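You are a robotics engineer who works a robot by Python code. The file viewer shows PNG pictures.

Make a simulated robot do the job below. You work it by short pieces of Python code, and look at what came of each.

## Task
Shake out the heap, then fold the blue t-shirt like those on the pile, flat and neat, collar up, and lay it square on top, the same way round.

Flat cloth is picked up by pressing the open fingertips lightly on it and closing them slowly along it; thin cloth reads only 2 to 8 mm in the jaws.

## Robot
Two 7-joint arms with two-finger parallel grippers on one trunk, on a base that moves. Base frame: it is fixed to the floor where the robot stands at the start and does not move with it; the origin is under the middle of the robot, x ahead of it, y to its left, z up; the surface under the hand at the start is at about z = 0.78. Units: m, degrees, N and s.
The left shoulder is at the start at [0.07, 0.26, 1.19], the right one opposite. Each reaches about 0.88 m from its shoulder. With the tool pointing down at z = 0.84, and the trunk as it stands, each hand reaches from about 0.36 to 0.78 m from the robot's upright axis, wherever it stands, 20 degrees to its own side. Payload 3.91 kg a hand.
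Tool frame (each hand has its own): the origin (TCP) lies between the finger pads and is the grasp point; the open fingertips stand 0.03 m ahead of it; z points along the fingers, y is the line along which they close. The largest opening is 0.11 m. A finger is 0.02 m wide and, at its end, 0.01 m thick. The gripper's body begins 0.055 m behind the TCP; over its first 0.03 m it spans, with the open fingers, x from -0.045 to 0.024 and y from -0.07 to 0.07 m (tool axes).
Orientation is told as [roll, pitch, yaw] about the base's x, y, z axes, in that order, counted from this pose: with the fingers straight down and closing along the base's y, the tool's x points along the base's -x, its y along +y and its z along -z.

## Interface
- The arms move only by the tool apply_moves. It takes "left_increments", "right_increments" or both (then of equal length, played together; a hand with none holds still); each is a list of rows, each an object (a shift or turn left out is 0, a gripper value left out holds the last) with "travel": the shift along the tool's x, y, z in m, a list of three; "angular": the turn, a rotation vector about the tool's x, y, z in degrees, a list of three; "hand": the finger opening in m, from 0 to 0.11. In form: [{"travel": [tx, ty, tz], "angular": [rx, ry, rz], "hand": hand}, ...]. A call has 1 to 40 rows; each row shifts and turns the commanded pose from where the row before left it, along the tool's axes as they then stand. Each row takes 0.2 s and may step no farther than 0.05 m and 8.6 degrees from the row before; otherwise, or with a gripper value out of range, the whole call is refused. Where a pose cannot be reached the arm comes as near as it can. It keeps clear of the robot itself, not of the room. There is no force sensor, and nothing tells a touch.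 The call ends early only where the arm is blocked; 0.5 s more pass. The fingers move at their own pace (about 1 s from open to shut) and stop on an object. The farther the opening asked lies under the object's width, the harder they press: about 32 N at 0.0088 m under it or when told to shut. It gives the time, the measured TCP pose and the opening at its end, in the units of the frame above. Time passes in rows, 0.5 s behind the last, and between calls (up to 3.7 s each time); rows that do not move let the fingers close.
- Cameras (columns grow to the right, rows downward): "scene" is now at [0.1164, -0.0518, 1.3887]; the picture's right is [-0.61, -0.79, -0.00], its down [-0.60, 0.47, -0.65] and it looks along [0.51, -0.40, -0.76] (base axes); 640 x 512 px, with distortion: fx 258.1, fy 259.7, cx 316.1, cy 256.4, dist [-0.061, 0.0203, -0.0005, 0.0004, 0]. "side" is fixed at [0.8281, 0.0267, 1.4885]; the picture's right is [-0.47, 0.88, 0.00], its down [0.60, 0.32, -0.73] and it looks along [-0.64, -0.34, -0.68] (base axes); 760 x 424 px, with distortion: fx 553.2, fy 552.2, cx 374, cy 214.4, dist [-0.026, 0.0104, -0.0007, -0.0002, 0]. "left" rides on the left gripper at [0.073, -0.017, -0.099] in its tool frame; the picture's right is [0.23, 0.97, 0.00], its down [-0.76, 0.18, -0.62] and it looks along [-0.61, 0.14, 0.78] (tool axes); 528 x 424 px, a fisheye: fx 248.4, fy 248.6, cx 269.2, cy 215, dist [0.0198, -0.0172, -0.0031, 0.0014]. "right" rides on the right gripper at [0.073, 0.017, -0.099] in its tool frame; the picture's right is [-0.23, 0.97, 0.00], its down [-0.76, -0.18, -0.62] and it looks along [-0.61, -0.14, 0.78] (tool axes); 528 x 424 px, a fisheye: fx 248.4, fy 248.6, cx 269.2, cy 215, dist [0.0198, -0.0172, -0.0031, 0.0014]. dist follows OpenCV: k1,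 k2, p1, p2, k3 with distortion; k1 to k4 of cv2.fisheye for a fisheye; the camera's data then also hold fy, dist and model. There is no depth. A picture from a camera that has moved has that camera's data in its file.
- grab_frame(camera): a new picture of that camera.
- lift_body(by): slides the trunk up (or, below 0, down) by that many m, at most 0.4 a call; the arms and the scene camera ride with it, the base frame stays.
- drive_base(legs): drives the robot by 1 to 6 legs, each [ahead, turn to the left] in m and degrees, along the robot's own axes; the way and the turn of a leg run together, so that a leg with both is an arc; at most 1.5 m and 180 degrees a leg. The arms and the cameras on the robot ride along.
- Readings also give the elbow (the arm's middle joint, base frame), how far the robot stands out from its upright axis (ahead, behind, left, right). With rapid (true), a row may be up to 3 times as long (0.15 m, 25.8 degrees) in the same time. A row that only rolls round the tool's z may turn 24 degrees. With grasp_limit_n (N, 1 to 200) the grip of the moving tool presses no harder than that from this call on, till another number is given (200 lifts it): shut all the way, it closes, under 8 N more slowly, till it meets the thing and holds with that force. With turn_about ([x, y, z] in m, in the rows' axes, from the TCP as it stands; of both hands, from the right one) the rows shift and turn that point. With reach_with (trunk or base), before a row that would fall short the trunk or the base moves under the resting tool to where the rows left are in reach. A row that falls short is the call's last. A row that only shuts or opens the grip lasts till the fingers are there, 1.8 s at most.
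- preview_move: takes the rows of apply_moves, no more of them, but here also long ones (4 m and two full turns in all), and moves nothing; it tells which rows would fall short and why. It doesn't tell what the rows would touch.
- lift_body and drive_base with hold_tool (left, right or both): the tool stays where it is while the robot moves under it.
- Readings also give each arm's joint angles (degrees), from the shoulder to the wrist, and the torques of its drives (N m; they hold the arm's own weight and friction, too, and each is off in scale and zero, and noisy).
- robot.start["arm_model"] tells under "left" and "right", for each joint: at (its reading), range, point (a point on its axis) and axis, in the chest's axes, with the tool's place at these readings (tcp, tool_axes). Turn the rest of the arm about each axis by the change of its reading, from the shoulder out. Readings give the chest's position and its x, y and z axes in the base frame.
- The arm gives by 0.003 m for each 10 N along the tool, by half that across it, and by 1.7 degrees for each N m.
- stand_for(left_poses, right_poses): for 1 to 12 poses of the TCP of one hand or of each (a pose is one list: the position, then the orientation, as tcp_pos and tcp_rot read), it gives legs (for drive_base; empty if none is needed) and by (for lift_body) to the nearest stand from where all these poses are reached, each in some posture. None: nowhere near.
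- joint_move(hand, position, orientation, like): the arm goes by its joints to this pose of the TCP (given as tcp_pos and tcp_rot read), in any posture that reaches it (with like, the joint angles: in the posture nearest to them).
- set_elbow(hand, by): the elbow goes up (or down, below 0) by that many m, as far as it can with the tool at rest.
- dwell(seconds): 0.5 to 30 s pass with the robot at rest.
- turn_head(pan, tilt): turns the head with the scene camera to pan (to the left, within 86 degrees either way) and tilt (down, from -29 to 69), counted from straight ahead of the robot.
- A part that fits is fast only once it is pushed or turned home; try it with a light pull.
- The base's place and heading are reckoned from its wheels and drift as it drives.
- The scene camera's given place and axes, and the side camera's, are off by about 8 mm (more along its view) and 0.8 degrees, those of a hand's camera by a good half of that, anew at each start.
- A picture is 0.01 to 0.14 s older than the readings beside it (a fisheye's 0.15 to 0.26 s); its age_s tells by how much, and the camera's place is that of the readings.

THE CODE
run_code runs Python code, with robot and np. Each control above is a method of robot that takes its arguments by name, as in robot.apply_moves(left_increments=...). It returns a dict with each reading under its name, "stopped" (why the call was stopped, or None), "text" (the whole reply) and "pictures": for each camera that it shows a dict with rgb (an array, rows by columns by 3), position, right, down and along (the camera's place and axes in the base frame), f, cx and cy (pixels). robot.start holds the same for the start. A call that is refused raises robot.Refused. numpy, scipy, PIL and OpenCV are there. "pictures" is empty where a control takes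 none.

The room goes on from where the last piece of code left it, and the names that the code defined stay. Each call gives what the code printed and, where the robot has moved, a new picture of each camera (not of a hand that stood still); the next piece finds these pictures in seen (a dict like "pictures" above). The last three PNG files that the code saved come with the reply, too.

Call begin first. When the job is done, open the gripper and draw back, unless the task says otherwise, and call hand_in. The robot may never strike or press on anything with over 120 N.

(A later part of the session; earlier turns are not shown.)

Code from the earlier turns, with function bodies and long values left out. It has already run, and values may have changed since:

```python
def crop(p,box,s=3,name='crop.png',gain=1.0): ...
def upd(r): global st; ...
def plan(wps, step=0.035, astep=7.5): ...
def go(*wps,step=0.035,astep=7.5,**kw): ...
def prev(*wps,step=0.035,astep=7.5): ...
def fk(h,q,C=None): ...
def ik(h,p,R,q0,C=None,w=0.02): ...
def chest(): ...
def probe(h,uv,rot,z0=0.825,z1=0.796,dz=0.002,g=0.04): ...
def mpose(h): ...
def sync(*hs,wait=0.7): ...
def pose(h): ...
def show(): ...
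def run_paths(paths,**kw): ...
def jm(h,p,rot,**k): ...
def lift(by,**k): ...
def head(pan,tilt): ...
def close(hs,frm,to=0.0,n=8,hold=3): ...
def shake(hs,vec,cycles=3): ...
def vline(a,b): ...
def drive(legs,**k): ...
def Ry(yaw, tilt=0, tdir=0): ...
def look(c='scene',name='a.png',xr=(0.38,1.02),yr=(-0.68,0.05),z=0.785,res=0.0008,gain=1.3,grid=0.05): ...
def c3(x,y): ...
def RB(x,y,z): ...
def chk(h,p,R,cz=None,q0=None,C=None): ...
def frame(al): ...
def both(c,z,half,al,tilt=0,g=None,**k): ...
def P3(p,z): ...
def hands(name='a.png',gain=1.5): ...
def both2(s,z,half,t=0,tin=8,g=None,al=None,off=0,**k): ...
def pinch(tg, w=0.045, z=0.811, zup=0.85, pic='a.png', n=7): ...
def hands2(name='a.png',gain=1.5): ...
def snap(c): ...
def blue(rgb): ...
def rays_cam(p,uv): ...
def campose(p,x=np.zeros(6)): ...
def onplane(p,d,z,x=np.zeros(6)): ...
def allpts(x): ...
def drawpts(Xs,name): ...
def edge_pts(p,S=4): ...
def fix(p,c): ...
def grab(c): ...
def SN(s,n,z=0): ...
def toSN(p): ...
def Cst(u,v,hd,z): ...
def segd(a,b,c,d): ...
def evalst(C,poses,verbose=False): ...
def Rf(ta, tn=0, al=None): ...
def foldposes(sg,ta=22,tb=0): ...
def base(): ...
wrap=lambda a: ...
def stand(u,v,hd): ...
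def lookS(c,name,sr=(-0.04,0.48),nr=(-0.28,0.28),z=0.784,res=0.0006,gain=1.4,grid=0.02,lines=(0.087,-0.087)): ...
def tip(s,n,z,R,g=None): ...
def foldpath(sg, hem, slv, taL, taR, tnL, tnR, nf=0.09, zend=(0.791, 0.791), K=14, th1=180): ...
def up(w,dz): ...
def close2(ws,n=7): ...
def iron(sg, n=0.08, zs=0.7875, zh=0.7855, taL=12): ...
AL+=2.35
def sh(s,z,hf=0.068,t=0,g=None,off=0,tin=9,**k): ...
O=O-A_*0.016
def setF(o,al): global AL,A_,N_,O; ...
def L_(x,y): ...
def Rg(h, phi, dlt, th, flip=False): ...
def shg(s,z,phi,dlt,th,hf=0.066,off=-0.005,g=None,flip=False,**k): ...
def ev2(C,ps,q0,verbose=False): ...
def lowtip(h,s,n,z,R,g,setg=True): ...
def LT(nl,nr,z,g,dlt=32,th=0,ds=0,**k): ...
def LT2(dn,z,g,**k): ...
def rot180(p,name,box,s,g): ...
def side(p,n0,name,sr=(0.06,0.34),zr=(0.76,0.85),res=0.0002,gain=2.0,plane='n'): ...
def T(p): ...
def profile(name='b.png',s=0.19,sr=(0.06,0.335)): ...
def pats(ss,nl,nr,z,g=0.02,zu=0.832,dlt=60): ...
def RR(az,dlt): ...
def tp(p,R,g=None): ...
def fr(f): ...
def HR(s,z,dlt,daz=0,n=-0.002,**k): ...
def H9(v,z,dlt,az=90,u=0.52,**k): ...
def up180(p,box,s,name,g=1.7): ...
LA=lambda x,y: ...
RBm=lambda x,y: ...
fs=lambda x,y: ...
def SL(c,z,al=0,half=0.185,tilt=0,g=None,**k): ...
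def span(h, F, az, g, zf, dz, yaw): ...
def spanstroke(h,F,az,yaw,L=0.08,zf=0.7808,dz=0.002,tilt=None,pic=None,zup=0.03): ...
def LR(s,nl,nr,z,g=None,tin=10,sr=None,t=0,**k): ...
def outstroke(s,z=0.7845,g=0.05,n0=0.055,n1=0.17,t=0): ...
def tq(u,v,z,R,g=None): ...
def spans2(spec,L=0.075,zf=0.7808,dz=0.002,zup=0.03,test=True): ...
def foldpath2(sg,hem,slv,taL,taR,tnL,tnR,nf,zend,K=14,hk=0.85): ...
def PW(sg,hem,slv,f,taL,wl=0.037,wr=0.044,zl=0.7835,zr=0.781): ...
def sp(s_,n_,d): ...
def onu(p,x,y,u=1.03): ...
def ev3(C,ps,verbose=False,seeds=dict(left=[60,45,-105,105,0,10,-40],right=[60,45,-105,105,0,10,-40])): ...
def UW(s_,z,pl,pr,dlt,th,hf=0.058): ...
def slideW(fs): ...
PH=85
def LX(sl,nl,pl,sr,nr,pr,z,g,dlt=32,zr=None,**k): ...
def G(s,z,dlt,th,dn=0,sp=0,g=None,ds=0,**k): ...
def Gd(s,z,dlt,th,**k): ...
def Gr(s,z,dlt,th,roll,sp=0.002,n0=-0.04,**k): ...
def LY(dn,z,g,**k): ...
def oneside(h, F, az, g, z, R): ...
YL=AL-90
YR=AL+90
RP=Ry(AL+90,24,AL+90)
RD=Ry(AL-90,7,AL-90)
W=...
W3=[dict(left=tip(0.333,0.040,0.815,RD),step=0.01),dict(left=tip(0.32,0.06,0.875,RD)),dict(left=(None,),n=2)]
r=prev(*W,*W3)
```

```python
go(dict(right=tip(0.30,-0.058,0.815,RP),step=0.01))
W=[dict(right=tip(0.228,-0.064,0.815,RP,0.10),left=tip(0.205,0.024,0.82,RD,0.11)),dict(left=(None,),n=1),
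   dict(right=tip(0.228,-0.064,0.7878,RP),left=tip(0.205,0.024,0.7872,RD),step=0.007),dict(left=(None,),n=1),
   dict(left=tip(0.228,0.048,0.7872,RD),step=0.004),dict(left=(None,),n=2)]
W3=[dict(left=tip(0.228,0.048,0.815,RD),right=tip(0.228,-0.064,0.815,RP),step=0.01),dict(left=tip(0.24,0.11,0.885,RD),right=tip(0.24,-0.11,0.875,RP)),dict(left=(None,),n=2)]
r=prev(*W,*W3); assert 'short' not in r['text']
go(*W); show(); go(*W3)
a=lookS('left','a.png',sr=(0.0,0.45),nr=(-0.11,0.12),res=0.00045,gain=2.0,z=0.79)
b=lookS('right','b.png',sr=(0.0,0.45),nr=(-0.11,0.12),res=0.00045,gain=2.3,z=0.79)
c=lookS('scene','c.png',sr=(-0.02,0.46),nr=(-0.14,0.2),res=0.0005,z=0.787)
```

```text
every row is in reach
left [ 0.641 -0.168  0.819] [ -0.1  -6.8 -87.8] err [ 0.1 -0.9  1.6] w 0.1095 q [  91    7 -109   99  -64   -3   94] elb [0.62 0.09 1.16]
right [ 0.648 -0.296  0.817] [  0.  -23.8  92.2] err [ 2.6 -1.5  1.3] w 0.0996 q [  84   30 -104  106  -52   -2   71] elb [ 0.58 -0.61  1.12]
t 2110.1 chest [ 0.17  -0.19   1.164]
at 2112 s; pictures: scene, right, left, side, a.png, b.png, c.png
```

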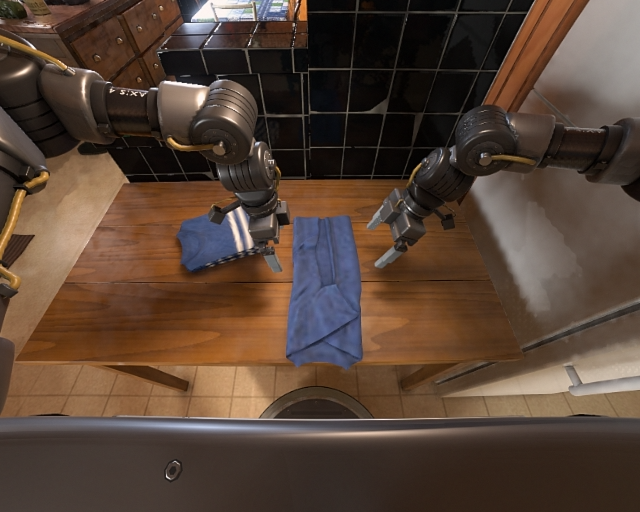

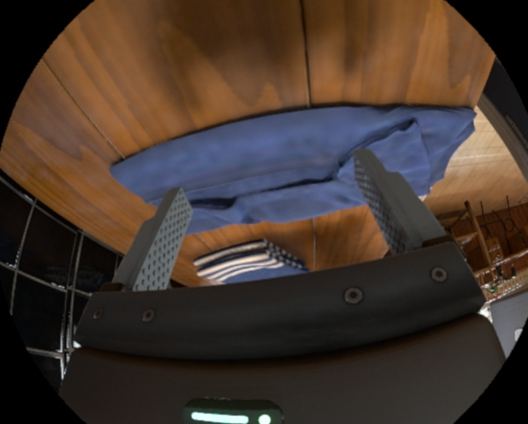

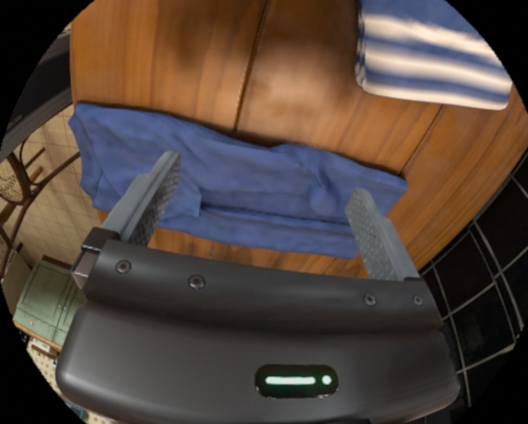

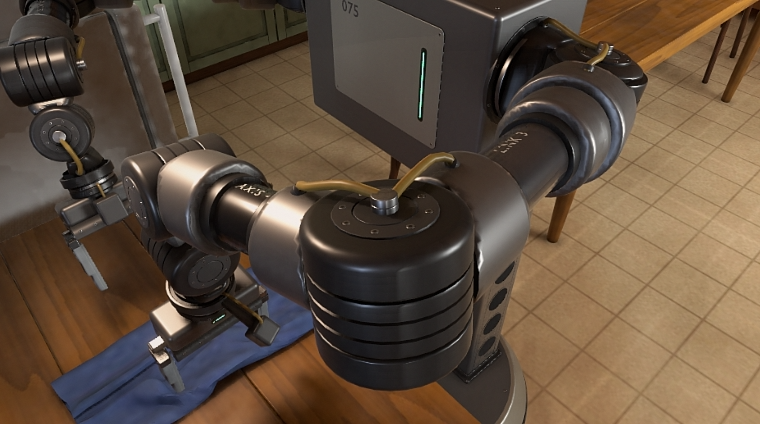

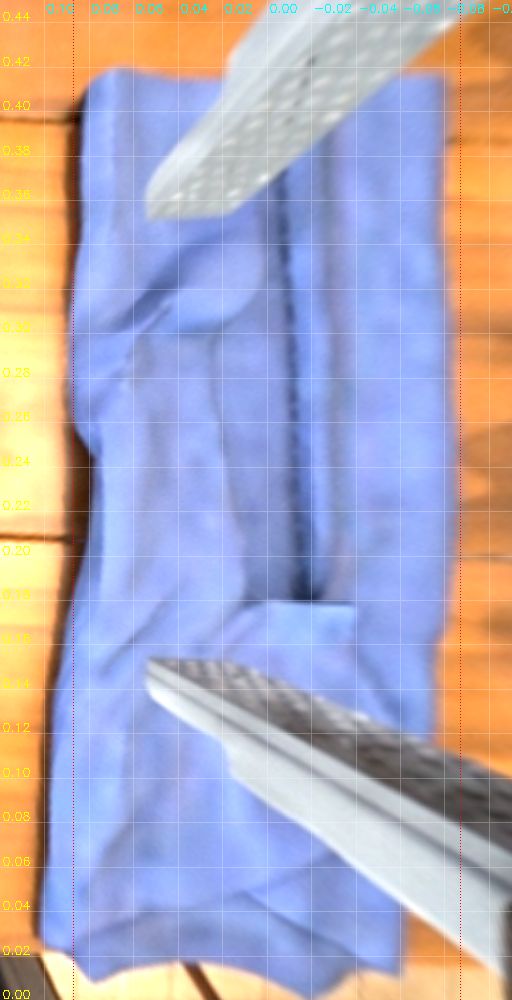

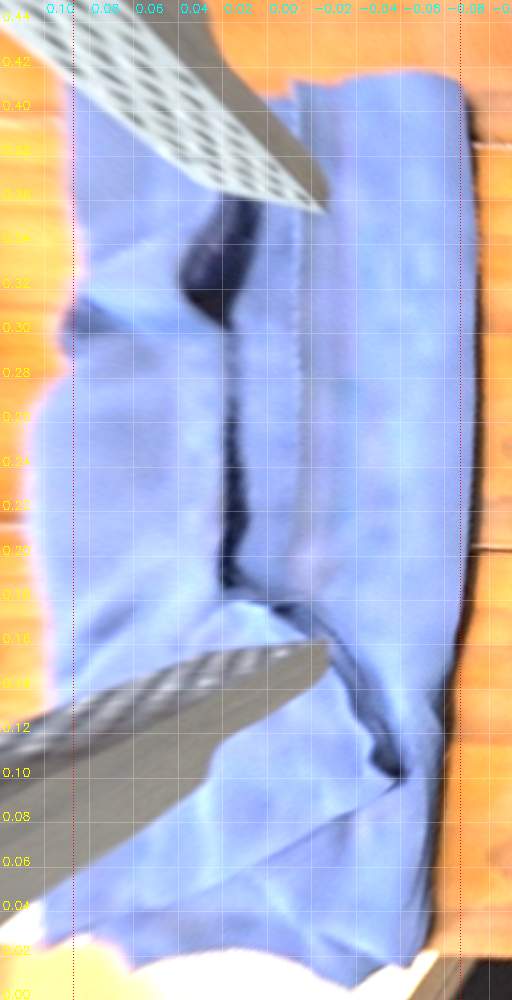

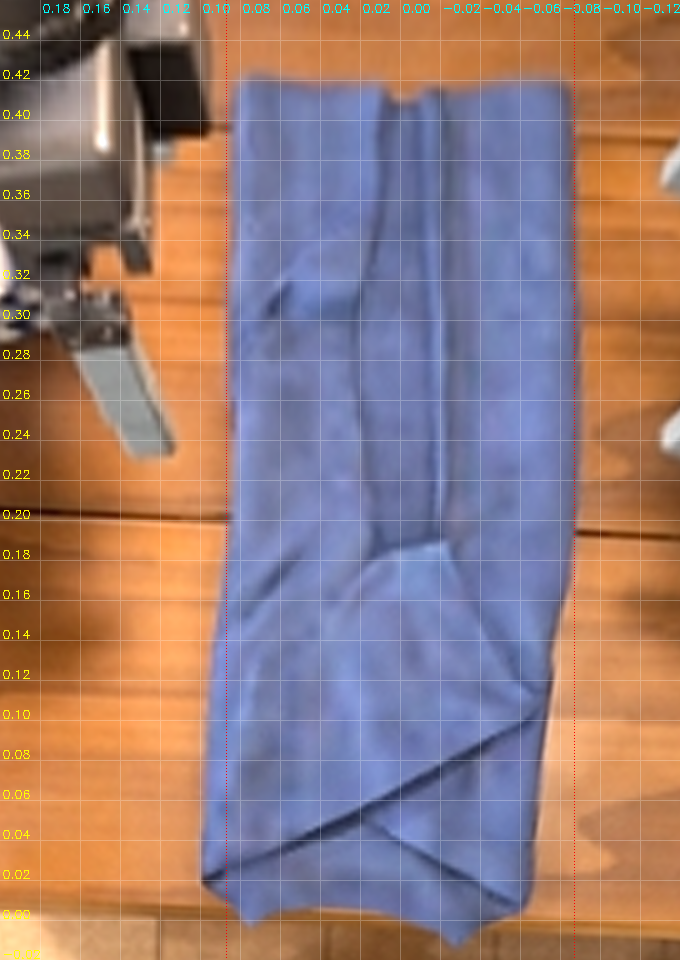

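```python
go(dict(left=tip(0.26,0.06,0.85,RD,0.0)))
ok=spans2({'left':(*sp(0.255,0.052,-3),YL-3)},L=0.11,zf=0.7838,dz=0.003)
ok=spans2({'left':(*sp(0.30,0.066,-2),YL-2)},L=0.11,zf=0.7835,dz=0.003)
ok=spans2({'left':(*sp(0.262,0.068,178),YL-2)},L=0.11,zf=0.7835,dz=0.003)
ok=spans2({'left':(*sp(0.195,0.068,178),YL-2)},L=0.11,zf=0.7838,dz=0.003)
go(dict(left=tip(0.24,0.11,0.885,RD,0.11)),dict(left=(None,),n=2))
a=lookS('left','a.png',sr=(0.0,0.45),nr=(-0.11,0.12),res=0.00045,gain=2.0,z=0.79)
b=lookS('right','b.png',sr=(0.0,0.45),nr=(-0.11,0.12),res=0.00045,gain=2.3,z=0.79)
c=lookS('scene','c.png',sr=(-0.02,0.46),nr=(-0.14,0.2),res=0.0005,z=0.787)
```

```text
every row is in reach
left [ 0.726 -0.167  0.817] [  1.1   0.1 -92.6] err [-1.1 -0.4  1.4] w 0.1101 q [  92   -1 -114   74  -67    7   74] elb [0.62 0.03 1.17]
right [ 0.663 -0.342  0.901] [  0.  -23.8  92.1] err [ 3.4 -2.  -1.5] w 0.0996 q [  94   37 -101  110  -58    8   71] elb [ 0.56 -0.65  1.19]
t 2119.2 chest [ 0.17 -0.19  1.17]
every row is in reach
left [ 0.772 -0.152  0.818] [  1.3   0.3 -91.8] err [ 0.8 -2.9  3.1] w 0.1099 q [  90   -3 -117   60  -66   12   65] elb [0.62 0.02 1.16]
right [ 0.663 -0.342  0.901] [  0.1 -23.8  92.1] err [ 3.2 -2.3 -1.3] w 0.0996 q [  93   37 -101  109  -58    7   71] elb [ 0.56 -0.65  1.19]
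t 2125.6 chest [ 0.171 -0.189  1.176]
every row is in reach
left [ 0.618 -0.15   0.816] [ -1.2  -0.2 -91.5] err [ 2.4 -0.7  0.9] w 0.1093 q [  90    5 -110  101  -70   -2   95] elb [0.62 0.07 1.16]
right [ 0.663 -0.342  0.901] [  0.1 -23.8  92.1] err [ 3.2 -2.4 -1.3] w 0.0996 q [  93   37 -101  110  -58    7   71] elb [ 0.55 -0.66  1.18]
t 2132.1 chest [ 0.171 -0.189  1.175]
every row is in reach
left [ 0.548 -0.153  0.818] [ -1.4  -0.1 -91.3] err [-0.3 -1.2  2.4] w 0.1098 q [  90    2 -112  114  -69   -8  109] elb [0.62 0.05 1.17]
right [ 0.663 -0.342  0.901] [  0.1 -23.8  92.1] err [ 3.3 -2.3 -1.3] w 0.0996 q [  92   37 -101  109  -58    7   71] elb [ 0.56 -0.66  1.19]
t 2138.4 chest [ 0.171 -0.188  1.18 ]
at 2141 s; pictures: scene, side, a.png, b.png, c.png
```

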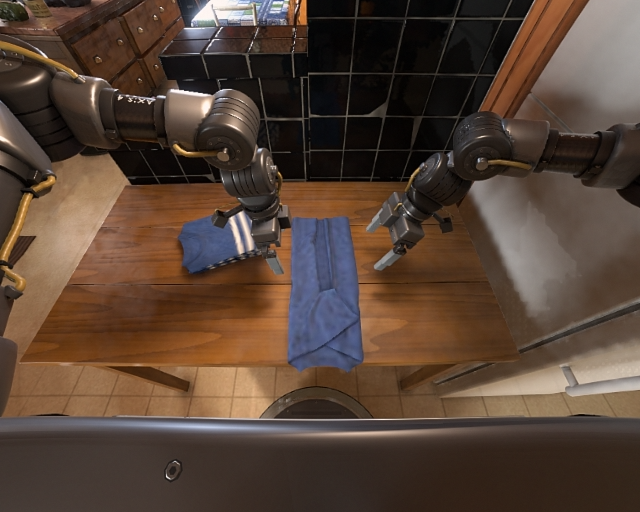

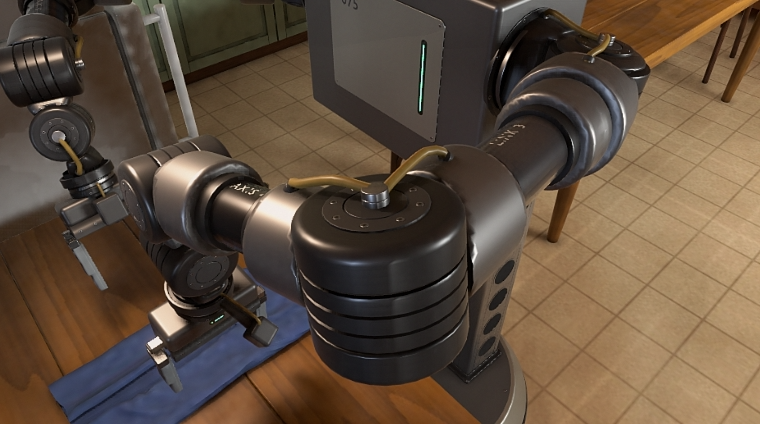

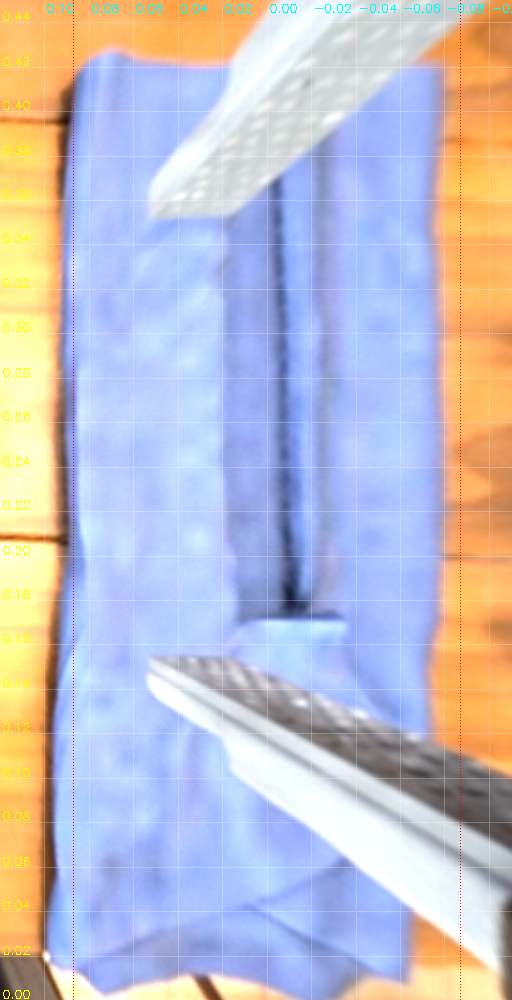

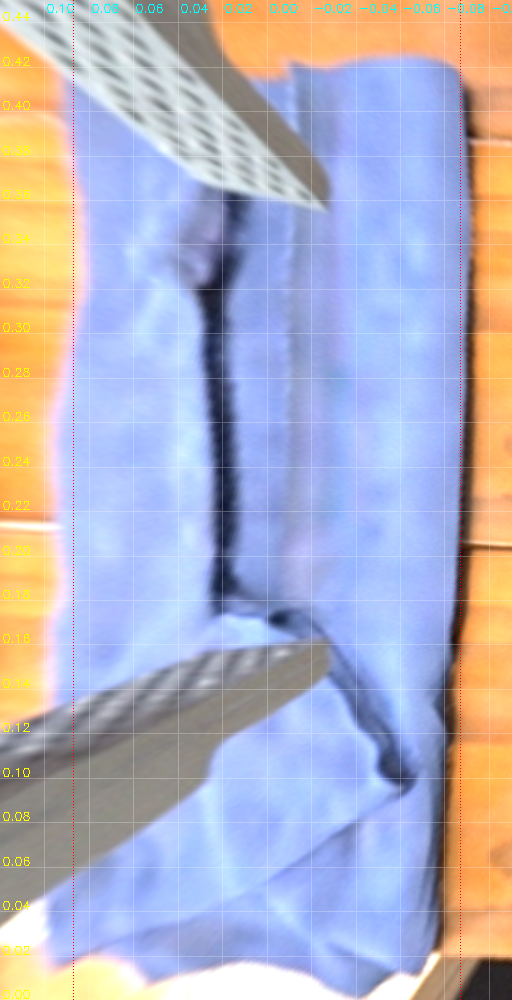

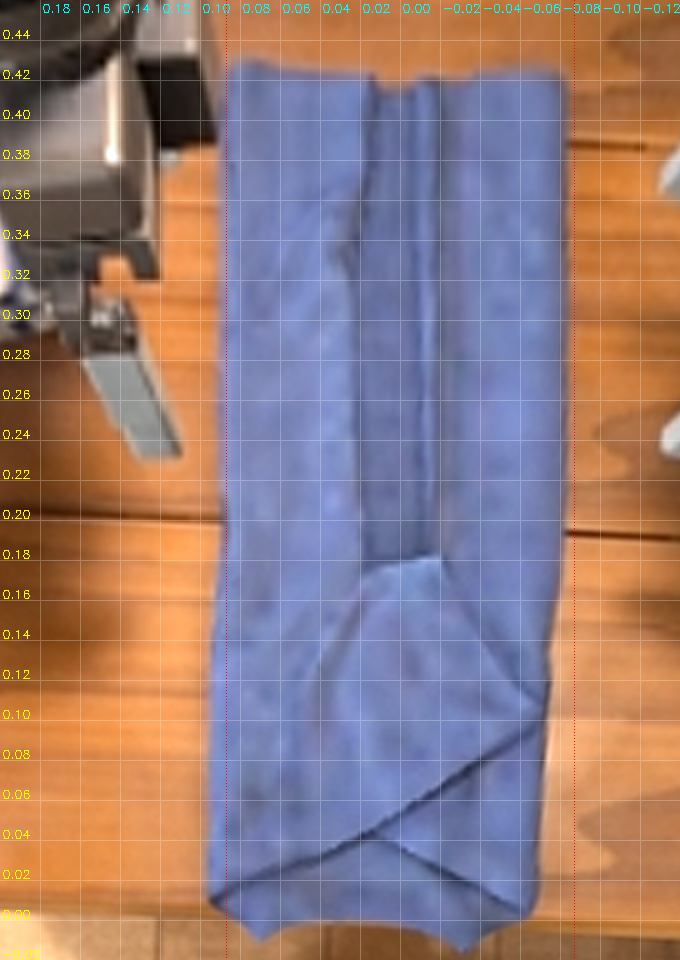

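```python
go(dict(left=tip(0.27,0.05,0.85,RD,0.0)))
ok=spans2({'left':(*sp(0.30,0.036,-4),YL-4)},L=0.11,zf=0.7835,dz=0.003)
ok=spans2({'left':(*sp(0.22,0.08,0),YL)},L=0.10,zf=0.783,dz=0.003)
go(dict(left=tip(0.22,0.07,0.88,RD,0.0),right=tip(0.25,-0.13,0.88,RP)))
r=drive([[-0.12,0]]); print(r['stopped'],base())
go(dict(left=tip(0.12,0.05,0.86,Ry(-170,5,-90),0.0)))
ok=spans2({'left':(*sp(0.118,0.078,-88),AL+182)},L=0.095,zf=0.786,dz=0.003)
ok=spans2({'left':(*sp(0.14,0.086,178),YL-2)},L=0.10,zf=0.7835,dz=0.003)
go(LR(0.16,0.12,-0.10,0.89,0.11,tin=16),dict(left=(None,),n=2))
a=lookS('left','a.png',sr=(-0.02,0.45),nr=(-0.11,0.13),res=0.00045,gain=2.0,z=0.79)
b=lookS('right','b.png',sr=(-0.02,0.45),nr=(-0.11,0.13),res=0.00045,gain=2.3,z=0.79)
c=lookS('scene','c.png',sr=(-0.02,0.46),nr=(-0.14,0.2),res=0.0005,z=0.787)
```

```text
every row is in reach
left [ 0.773 -0.183  0.816] [  1.4   0.2 -93.7] err [ 0.3 -1.9  0.8] w 0.1103 q [  90   -9 -119   53  -66   15   63] elb [ 0.61 -0.02  1.16]
right [ 0.662 -0.343  0.901] [  0.  -23.8  92.1] err [ 2.8 -2.8 -1.1] w 0.0996 q [  92   37 -101  109  -58    7   71] elb [ 0.56 -0.65  1.19]
t 2147.8 chest [ 0.171 -0.189  1.18 ]
every row is in reach
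left [ 0.686 -0.14   0.815] [  1.3   0.4 -89.7] err [-0.1 -3.1  0.6] w 0.1 q [  91    5 -113   88  -67    0   84] elb [0.62 0.07 1.17]
right [ 0.662 -0.343  0.901] [  0.  -23.8  92.1] err [ 2.7 -2.8 -1. ] w 0.0996 q [  92   37 -101  109  -58    7   70] elb [ 0.56 -0.66  1.19]
t 2154.7 chest [ 0.17  -0.189  1.181]
None (np.float64(0.05180333731129046), np.float64(-0.1905235267451573), -0.3999999999999986)
every row is in reach
left [ 0.535 -0.196  0.819] [   1.6    0.  -175.8] err [ 1.2 -0.2  1. ] w 0.0954 q [  97   -4 -120   90  -58    6    9] elb [0.5  0.01 1.2 ]
right [ 0.553 -0.362  0.906] [  0.  -23.8  92.1] err [ 0.   0.  -0.1] w 0.0996 q [  94   39 -101  108  -59   10   68] elb [ 0.43 -0.66  1.19]
t 2167.9 chest [ 0.052 -0.188  1.171]
every row is in reach
left [ 0.499 -0.137  0.817] [ -1.1  -0.2 -91.4] err [ 1.9 -1.4  1.5] w 0.0995 q [  89    7 -110  102  -71   -4   94] elb [0.5  0.08 1.16]
right [ 0.554 -0.361  0.907] [  0.1 -23.8  92.1] err [0.4 0.4 0.8] w 0.0996 q [  94   39 -101  107  -59   10   68] elb [ 0.43 -0.66  1.19]
t 2176.3 chest [ 0.051 -0.188  1.177]
  off left [ 0.004 -0.001  0.004] 0.2
at 2179 s; pictures: scene, right, left, side, a.png, b.png, c.png
```

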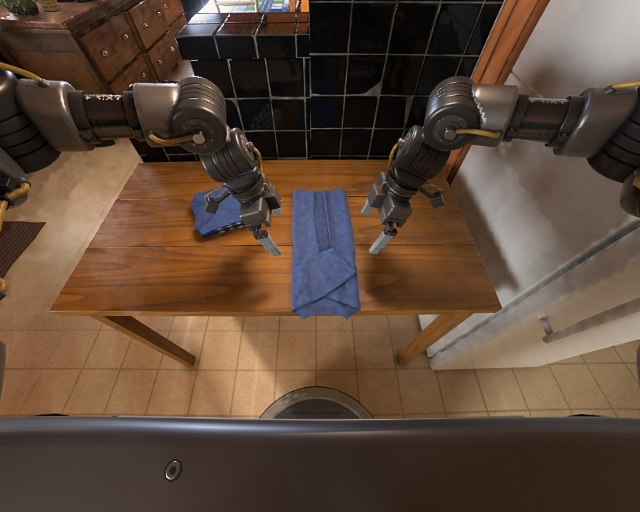

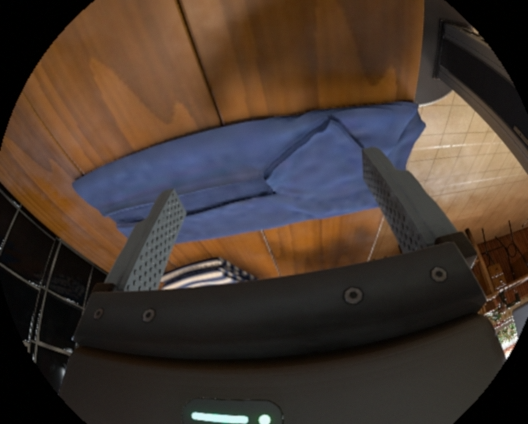

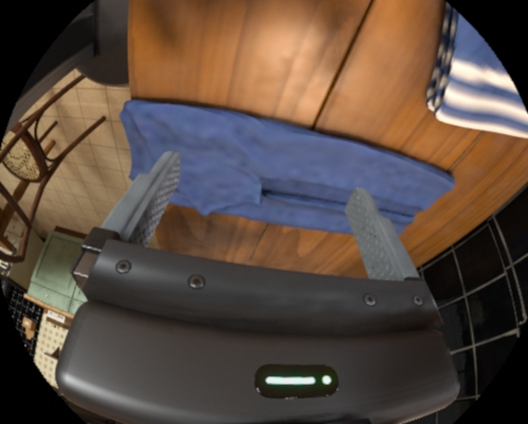

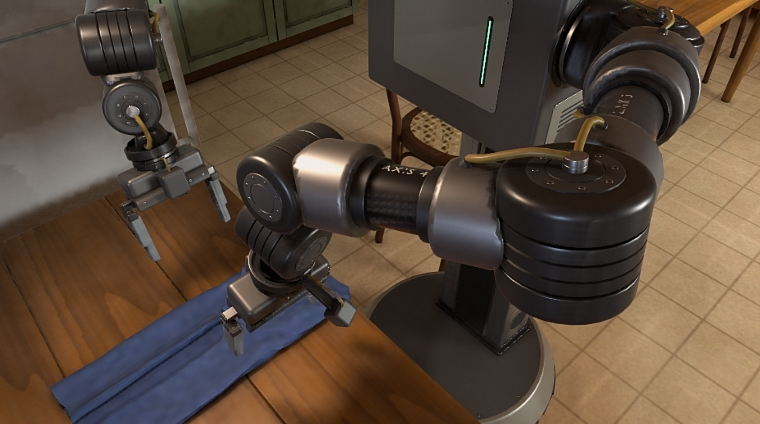

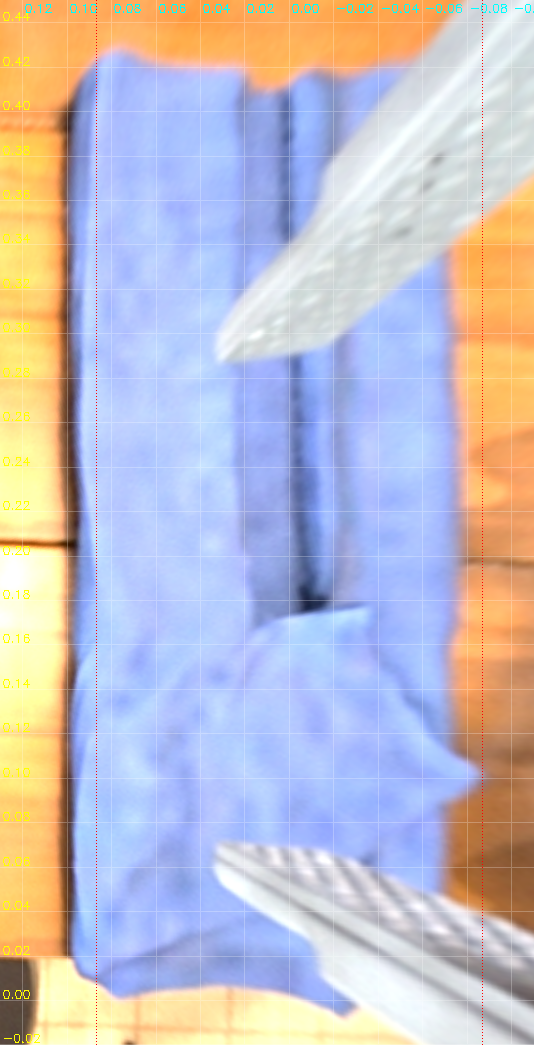

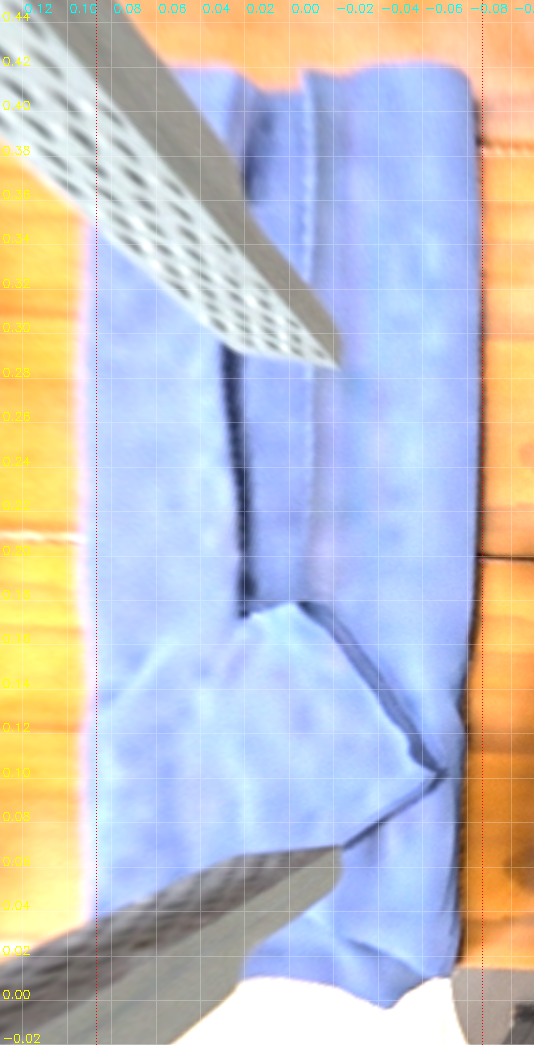

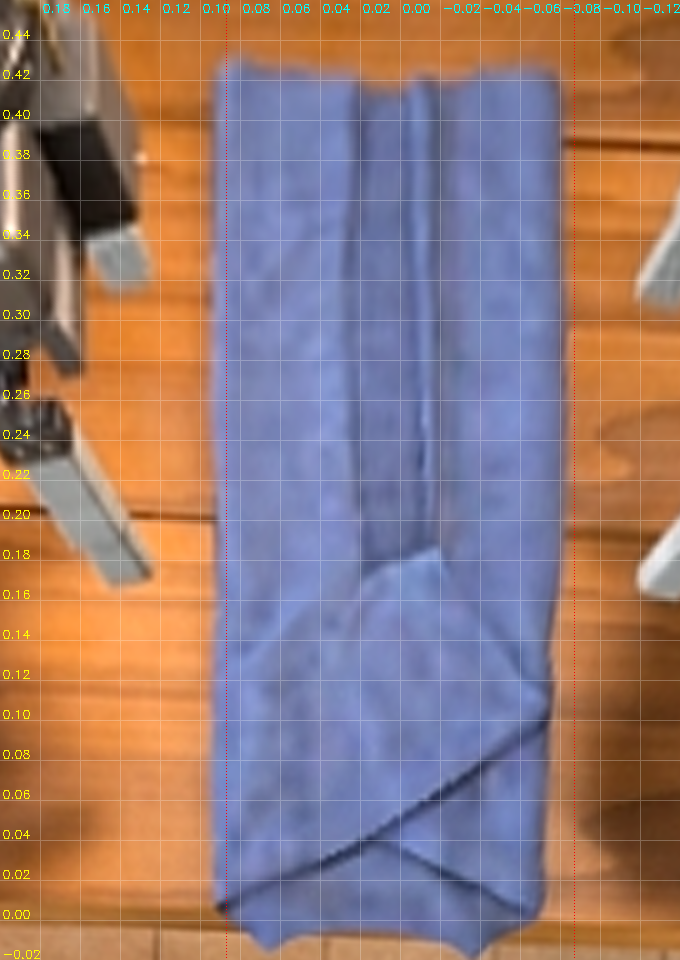

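```python
setF(SN(-0.006,0.010),AL-0.6); print(O,AL)
O0=O.copy(); AL0=AL; O1=np.array([0.365,-0.205,0]); AL1=0.3
def slideL(fs,z=0.7885):
    W=[]
    for f in fs:
        setF(O0+(O1-O0)*f,AL0+(AL1-AL0)*f); W.append(LR(0.165,0.055,-0.055,z,tin=16,step=0.008))
    return W
W0=[LR(0.165,0.055,-0.055,0.82,0.11,tin=16),dict(left=(None,),n=1),LR(0.165,0.055,-0.055,0.7885,tin=16,step=0.007),dict(left=(None,),n=1)]
W1=slideL([0.5,1.0]); W2=[LR(0.165,0.055,-0.055,0.82,tin=16,step=0.01),LR(0.13,0.10,-0.10,0.89,tin=16),dict(left=(None,),n=2)]
r=prev(*W0,*W1,*W2); assert 'short' not in r['text']
go(*W0); go(*W1); show(); go(*W2)
lift(1.228-chest()[0][2]); r=drive([[-0.05,0]]); print(base())
go(sh(0.10,0.90,0.11,8,0.11),dict(left=(None,),n=2)); show()
a=lookS('left','a.png',sr=(-0.02,0.45),nr=(-0.12,0.12),res=0.00045,gain=2.0,z=0.79)
b=lookS('right','b.png',sr=(-0.02,0.45),nr=(-0.12,0.12),res=0.00045,gain=2.3,z=0.79)
c=lookS('scene','c.png',sr=(-0.02,0.46),nr=(-0.14,0.2),res=0.0005,z=0.787)
```

```text
[ 0.409 -0.217  0.   ] 1.6
every row is in reach
left [ 0.531 -0.142  0.819] [  0.1 -16.  -89.6] err [ 1.3 -0.8  1.4] w 0.1096 q [  87   18 -107  102  -57   -5   84] elb [0.49 0.15 1.15]
right [ 0.528 -0.269  0.818] [  0.1 -16.   90.3] err [-1.8 -2.   0.9] w 0.1098 q [  86   21 -105  104  -59   -5   79] elb [ 0.48 -0.56  1.14]
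t 2183.1 chest [ 0.051 -0.187  1.172]
(np.float64(0.00213251783818619), np.float64(-0.18902362912522291), -0.6999999999999993)
left [ 0.458 -0.089  0.932] [  8.2  -9.1 -90.8] err [-2.3  1.1  2.7] w 0.1097 q [  96   21 -106  120  -67  -11   97] elb [0.44 0.18 1.25]
right [ 0.462 -0.32   0.929] [-8.  -8.9 91.7] err [ 0.8 -1.  -0.4] w 0.1098 q [  93   26 -103  119  -69  -11   90] elb [ 0.42 -0.59  1.24]
t 2190.8 chest [ 0.004 -0.188  1.227]
at 2191 s; pictures: scene, right, left, side, a.png, b.png, c.png
```

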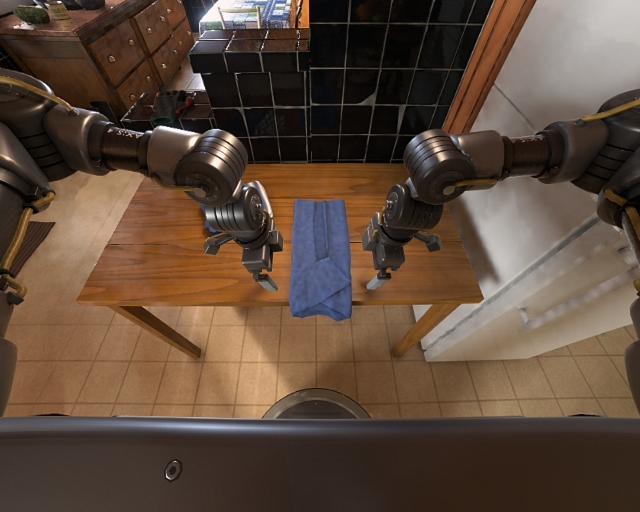

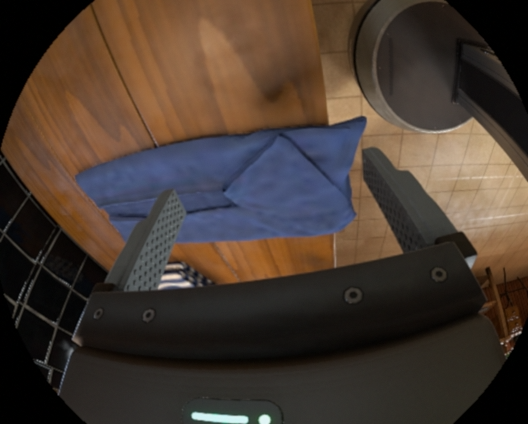

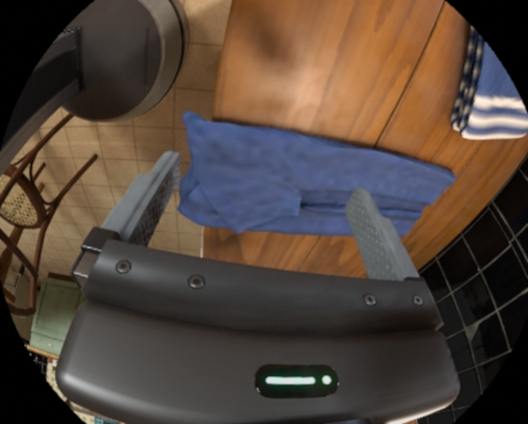

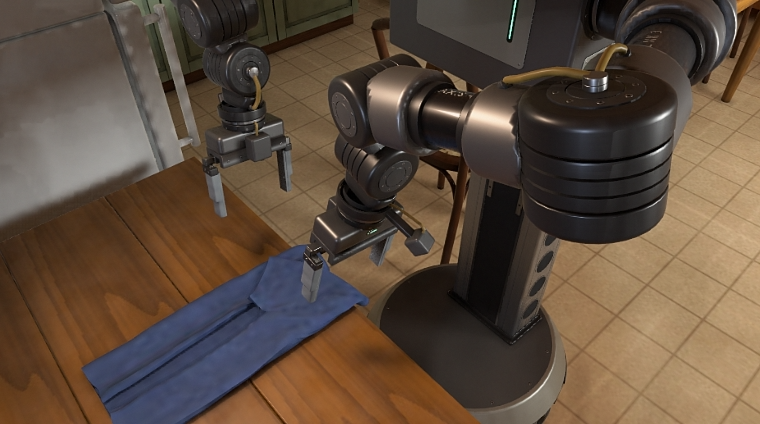

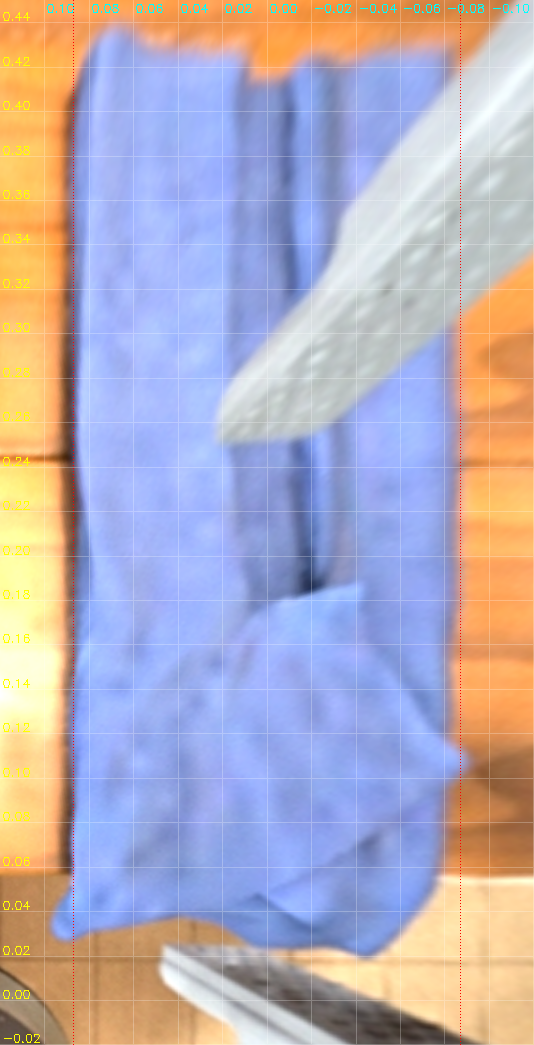

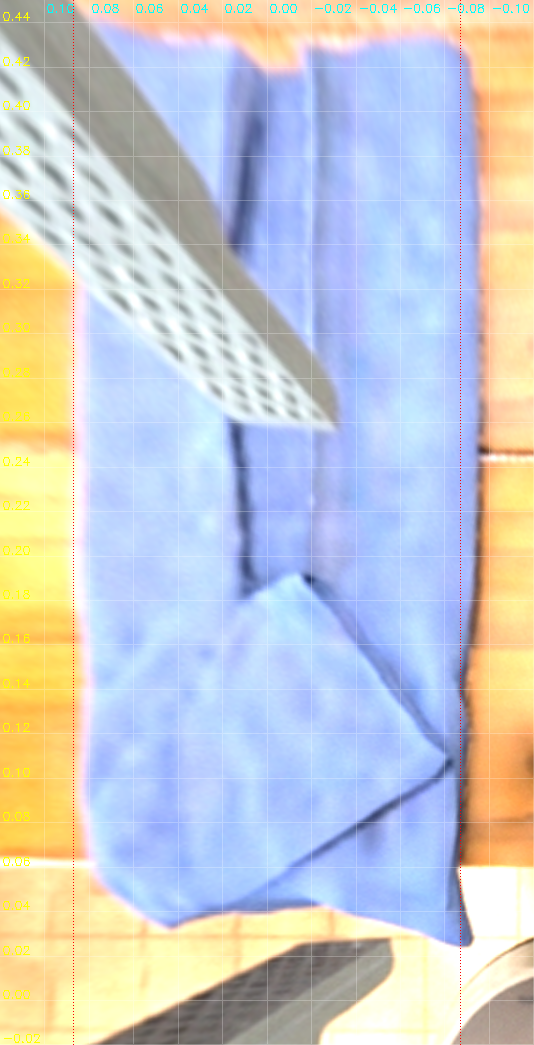

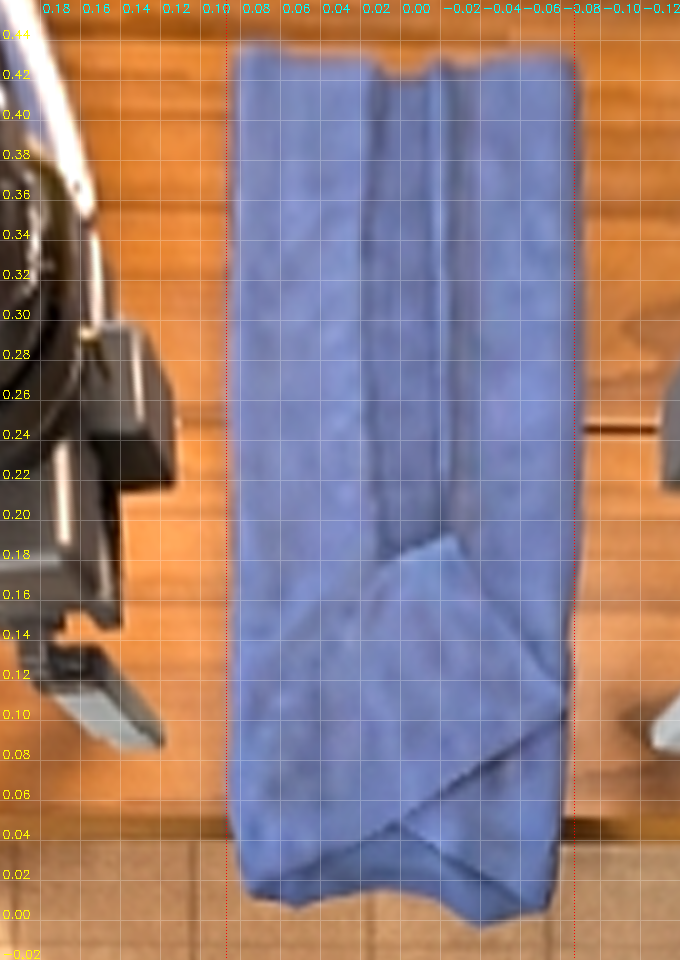

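```python
go(sh(0.05,0.92,0.12,12,0.09))
for h in('left','right'): r=upd(robot.set_elbow(hand=h,by=-0.2))
sync(); show()
w1=shg(0.03,0.90,PH,65,0,hf=0.12,off=0,g=0.07); w2=shg(0.02,0.86,PH,32,0,hf=0.118,off=0,g=0.07); w3=shg(0.028,0.81,PH,32,0,hf=0.112,off=0,g=0.07,step=0.02)
r=prev(w1,w2,w3); assert 'short' not in r['text']
go(w1,w2,w3,dict(left=(None,),n=2)); show()
a=lookS('left','a.png',sr=(-0.02,0.12),nr=(-0.02,0.2),z=0.780,res=0.0003,gain=1.5,grid=0.01)
b=lookS('right','b.png',sr=(-0.02,0.12),nr=(-0.2,0.02),z=0.780,res=0.0003,gain=1.5,grid=0.01)
print(toSN(a['position']),a['position'][2],toSN(b['position']),b['position'][2])
```

```text
left [ 0.409 -0.078  0.95 ] [ 11.8  -8.7 -91.4] err [0. 0. 0.] w 0.0896 q [ 89  22 -95 134 -83 -18 112] elb [0.44 0.18 1.23]
right [ 0.41  -0.333  0.949] [-12.   -8.8  92.3] err [0. 0. 0.] w 0.0896 q [ 88  27 -93 135 -83 -18 104] elb [ 0.42 -0.6   1.22]
t 2194.8 chest [ 0.003 -0.188  1.234]
every row is in reach
left [ 0.389 -0.069  0.829] [  58.2    0.3 -174.7] err [-0.9 -1.4  3.3] w 0.0697 q [ 50  52 -94 114 -17   1 -45] elb [0.27 0.35 1.07]
right [ 0.391 -0.338  0.824] [-58.    0.3 175.2] err [-0.1  3.8 -1.6] w 0.0696 q [ 50  54 -92 111 -20   7 -48] elb [ 0.25 -0.74  1.08]
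t 2199.3 chest [ 0.003 -0.186  1.236]
[0.093 0.236] 0.8661557246574109 [ 0.089 -0.224] 0.8572274950438453
at 2199 s; pictures: scene, right, left, side, a.png, b.png
```

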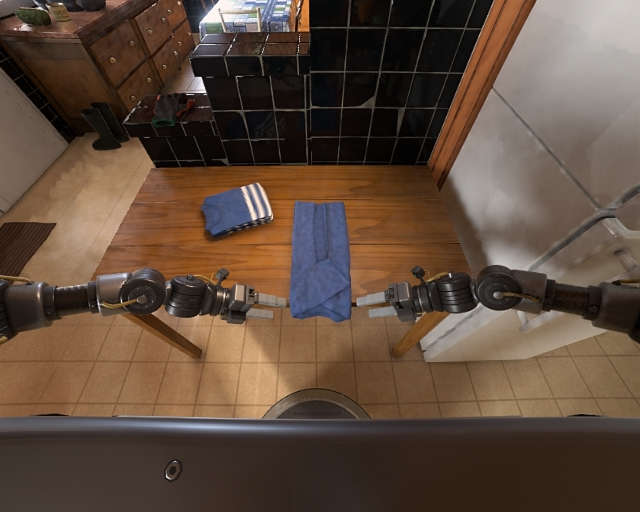

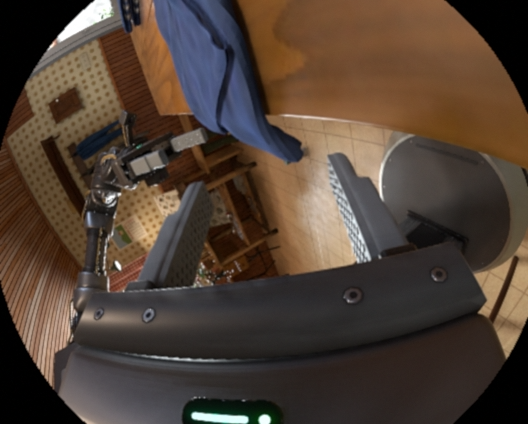

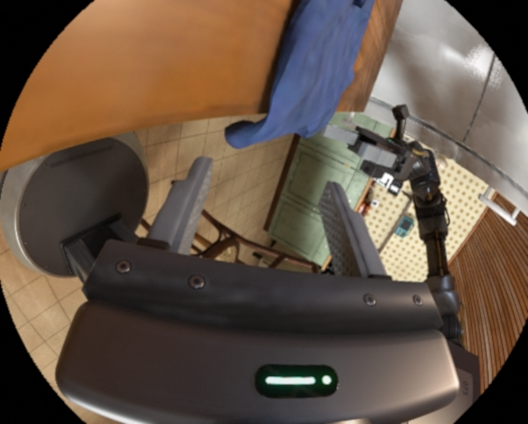

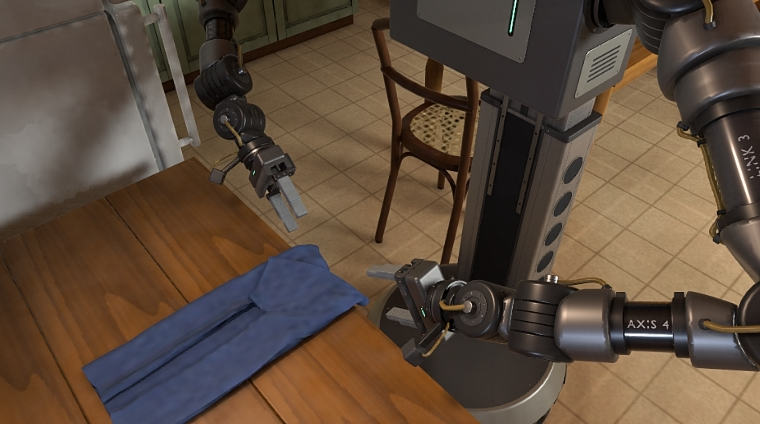

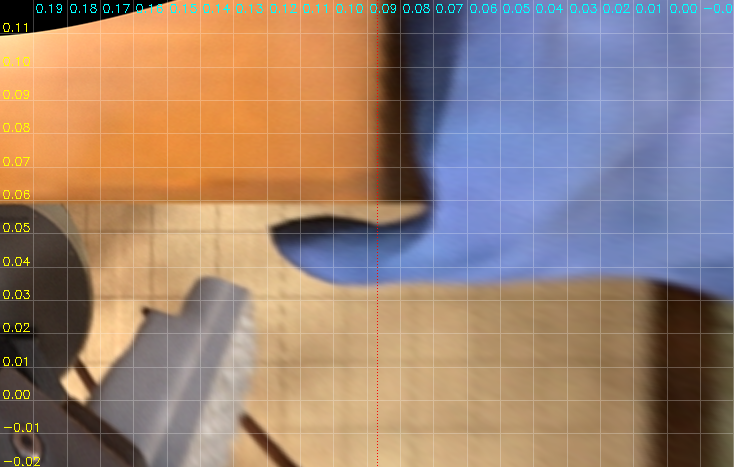

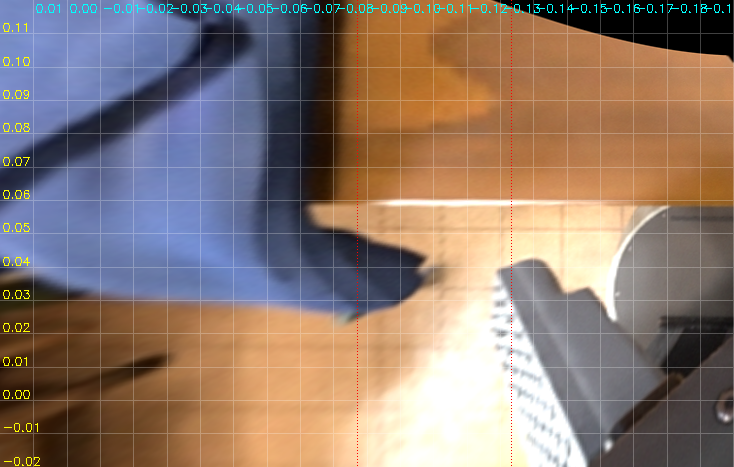

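```python
W=[LX(0.036,0.125,80,0.038,-0.122,82,0.76,0.09,step=0.012),LX(0.042,0.115,76,0.041,-0.112,78,0.728,0.105,step=0.008),dict(left=(None,),n=2),LX(0.0445,0.062,76,0.043,-0.062,78,0.728,0.105,step=0.009),dict(left=(None,),n=1)]
W2=[LX(0.0445,0.060,76,0.043,-0.060,78,0.752,0.095,step=0.006),LX(0.040,0.058,82,0.0405,-0.058,83,0.774,0.08,step=0.006),dict(left=(None,),n=2)]
r=prev(*W,*W2); assert 'short' not in r['text']
go(*W); show(); hands('a.png',2.0)
go(*W2); show(); hands('b.png',2.0)
p=grab('scene'); crop(p,(260,260,390,340),9,'c.png',1.4)
```

```text
every row is in reach
left [ 0.411 -0.148  0.79 ] [  58.2    0.4 -166. ] err [ 0.8 -2.7  1.7] w 0.1045 q [ 44  40 -92 109 -11 -12 -44] elb [0.29 0.29 1.  ]
right [ 0.41  -0.264  0.788] [-58.   -0.1 168.1] err [ 1.1  0.7 -0.2] w 0.1045 q [ 45  43 -90 108 -14  -5 -45] elb [ 0.28 -0.68  1.02]
t 2202.5 chest [ 0.002 -0.187  1.23 ]
left [ 0.406 -0.146  0.824] [  58.3    0.4 -171.8] err [ 1.5 -3.   0.6] w 0.0802 q [ 50  41 -93 113 -16  -9 -40] elb [0.31 0.29 1.03]
right [ 0.406 -0.264  0.824] [-58.2   0.4 173.1] err [0.8 2.7 0.4] w 0.0805 q [ 49  44 -90 112 -20  -4 -42] elb [ 0.29 -0.69  1.04]
t 2204.8 chest [ 0.002 -0.187  1.23 ]
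at 2205 s; pictures: scene, right, left, side, a.png, b.png, c.png
```

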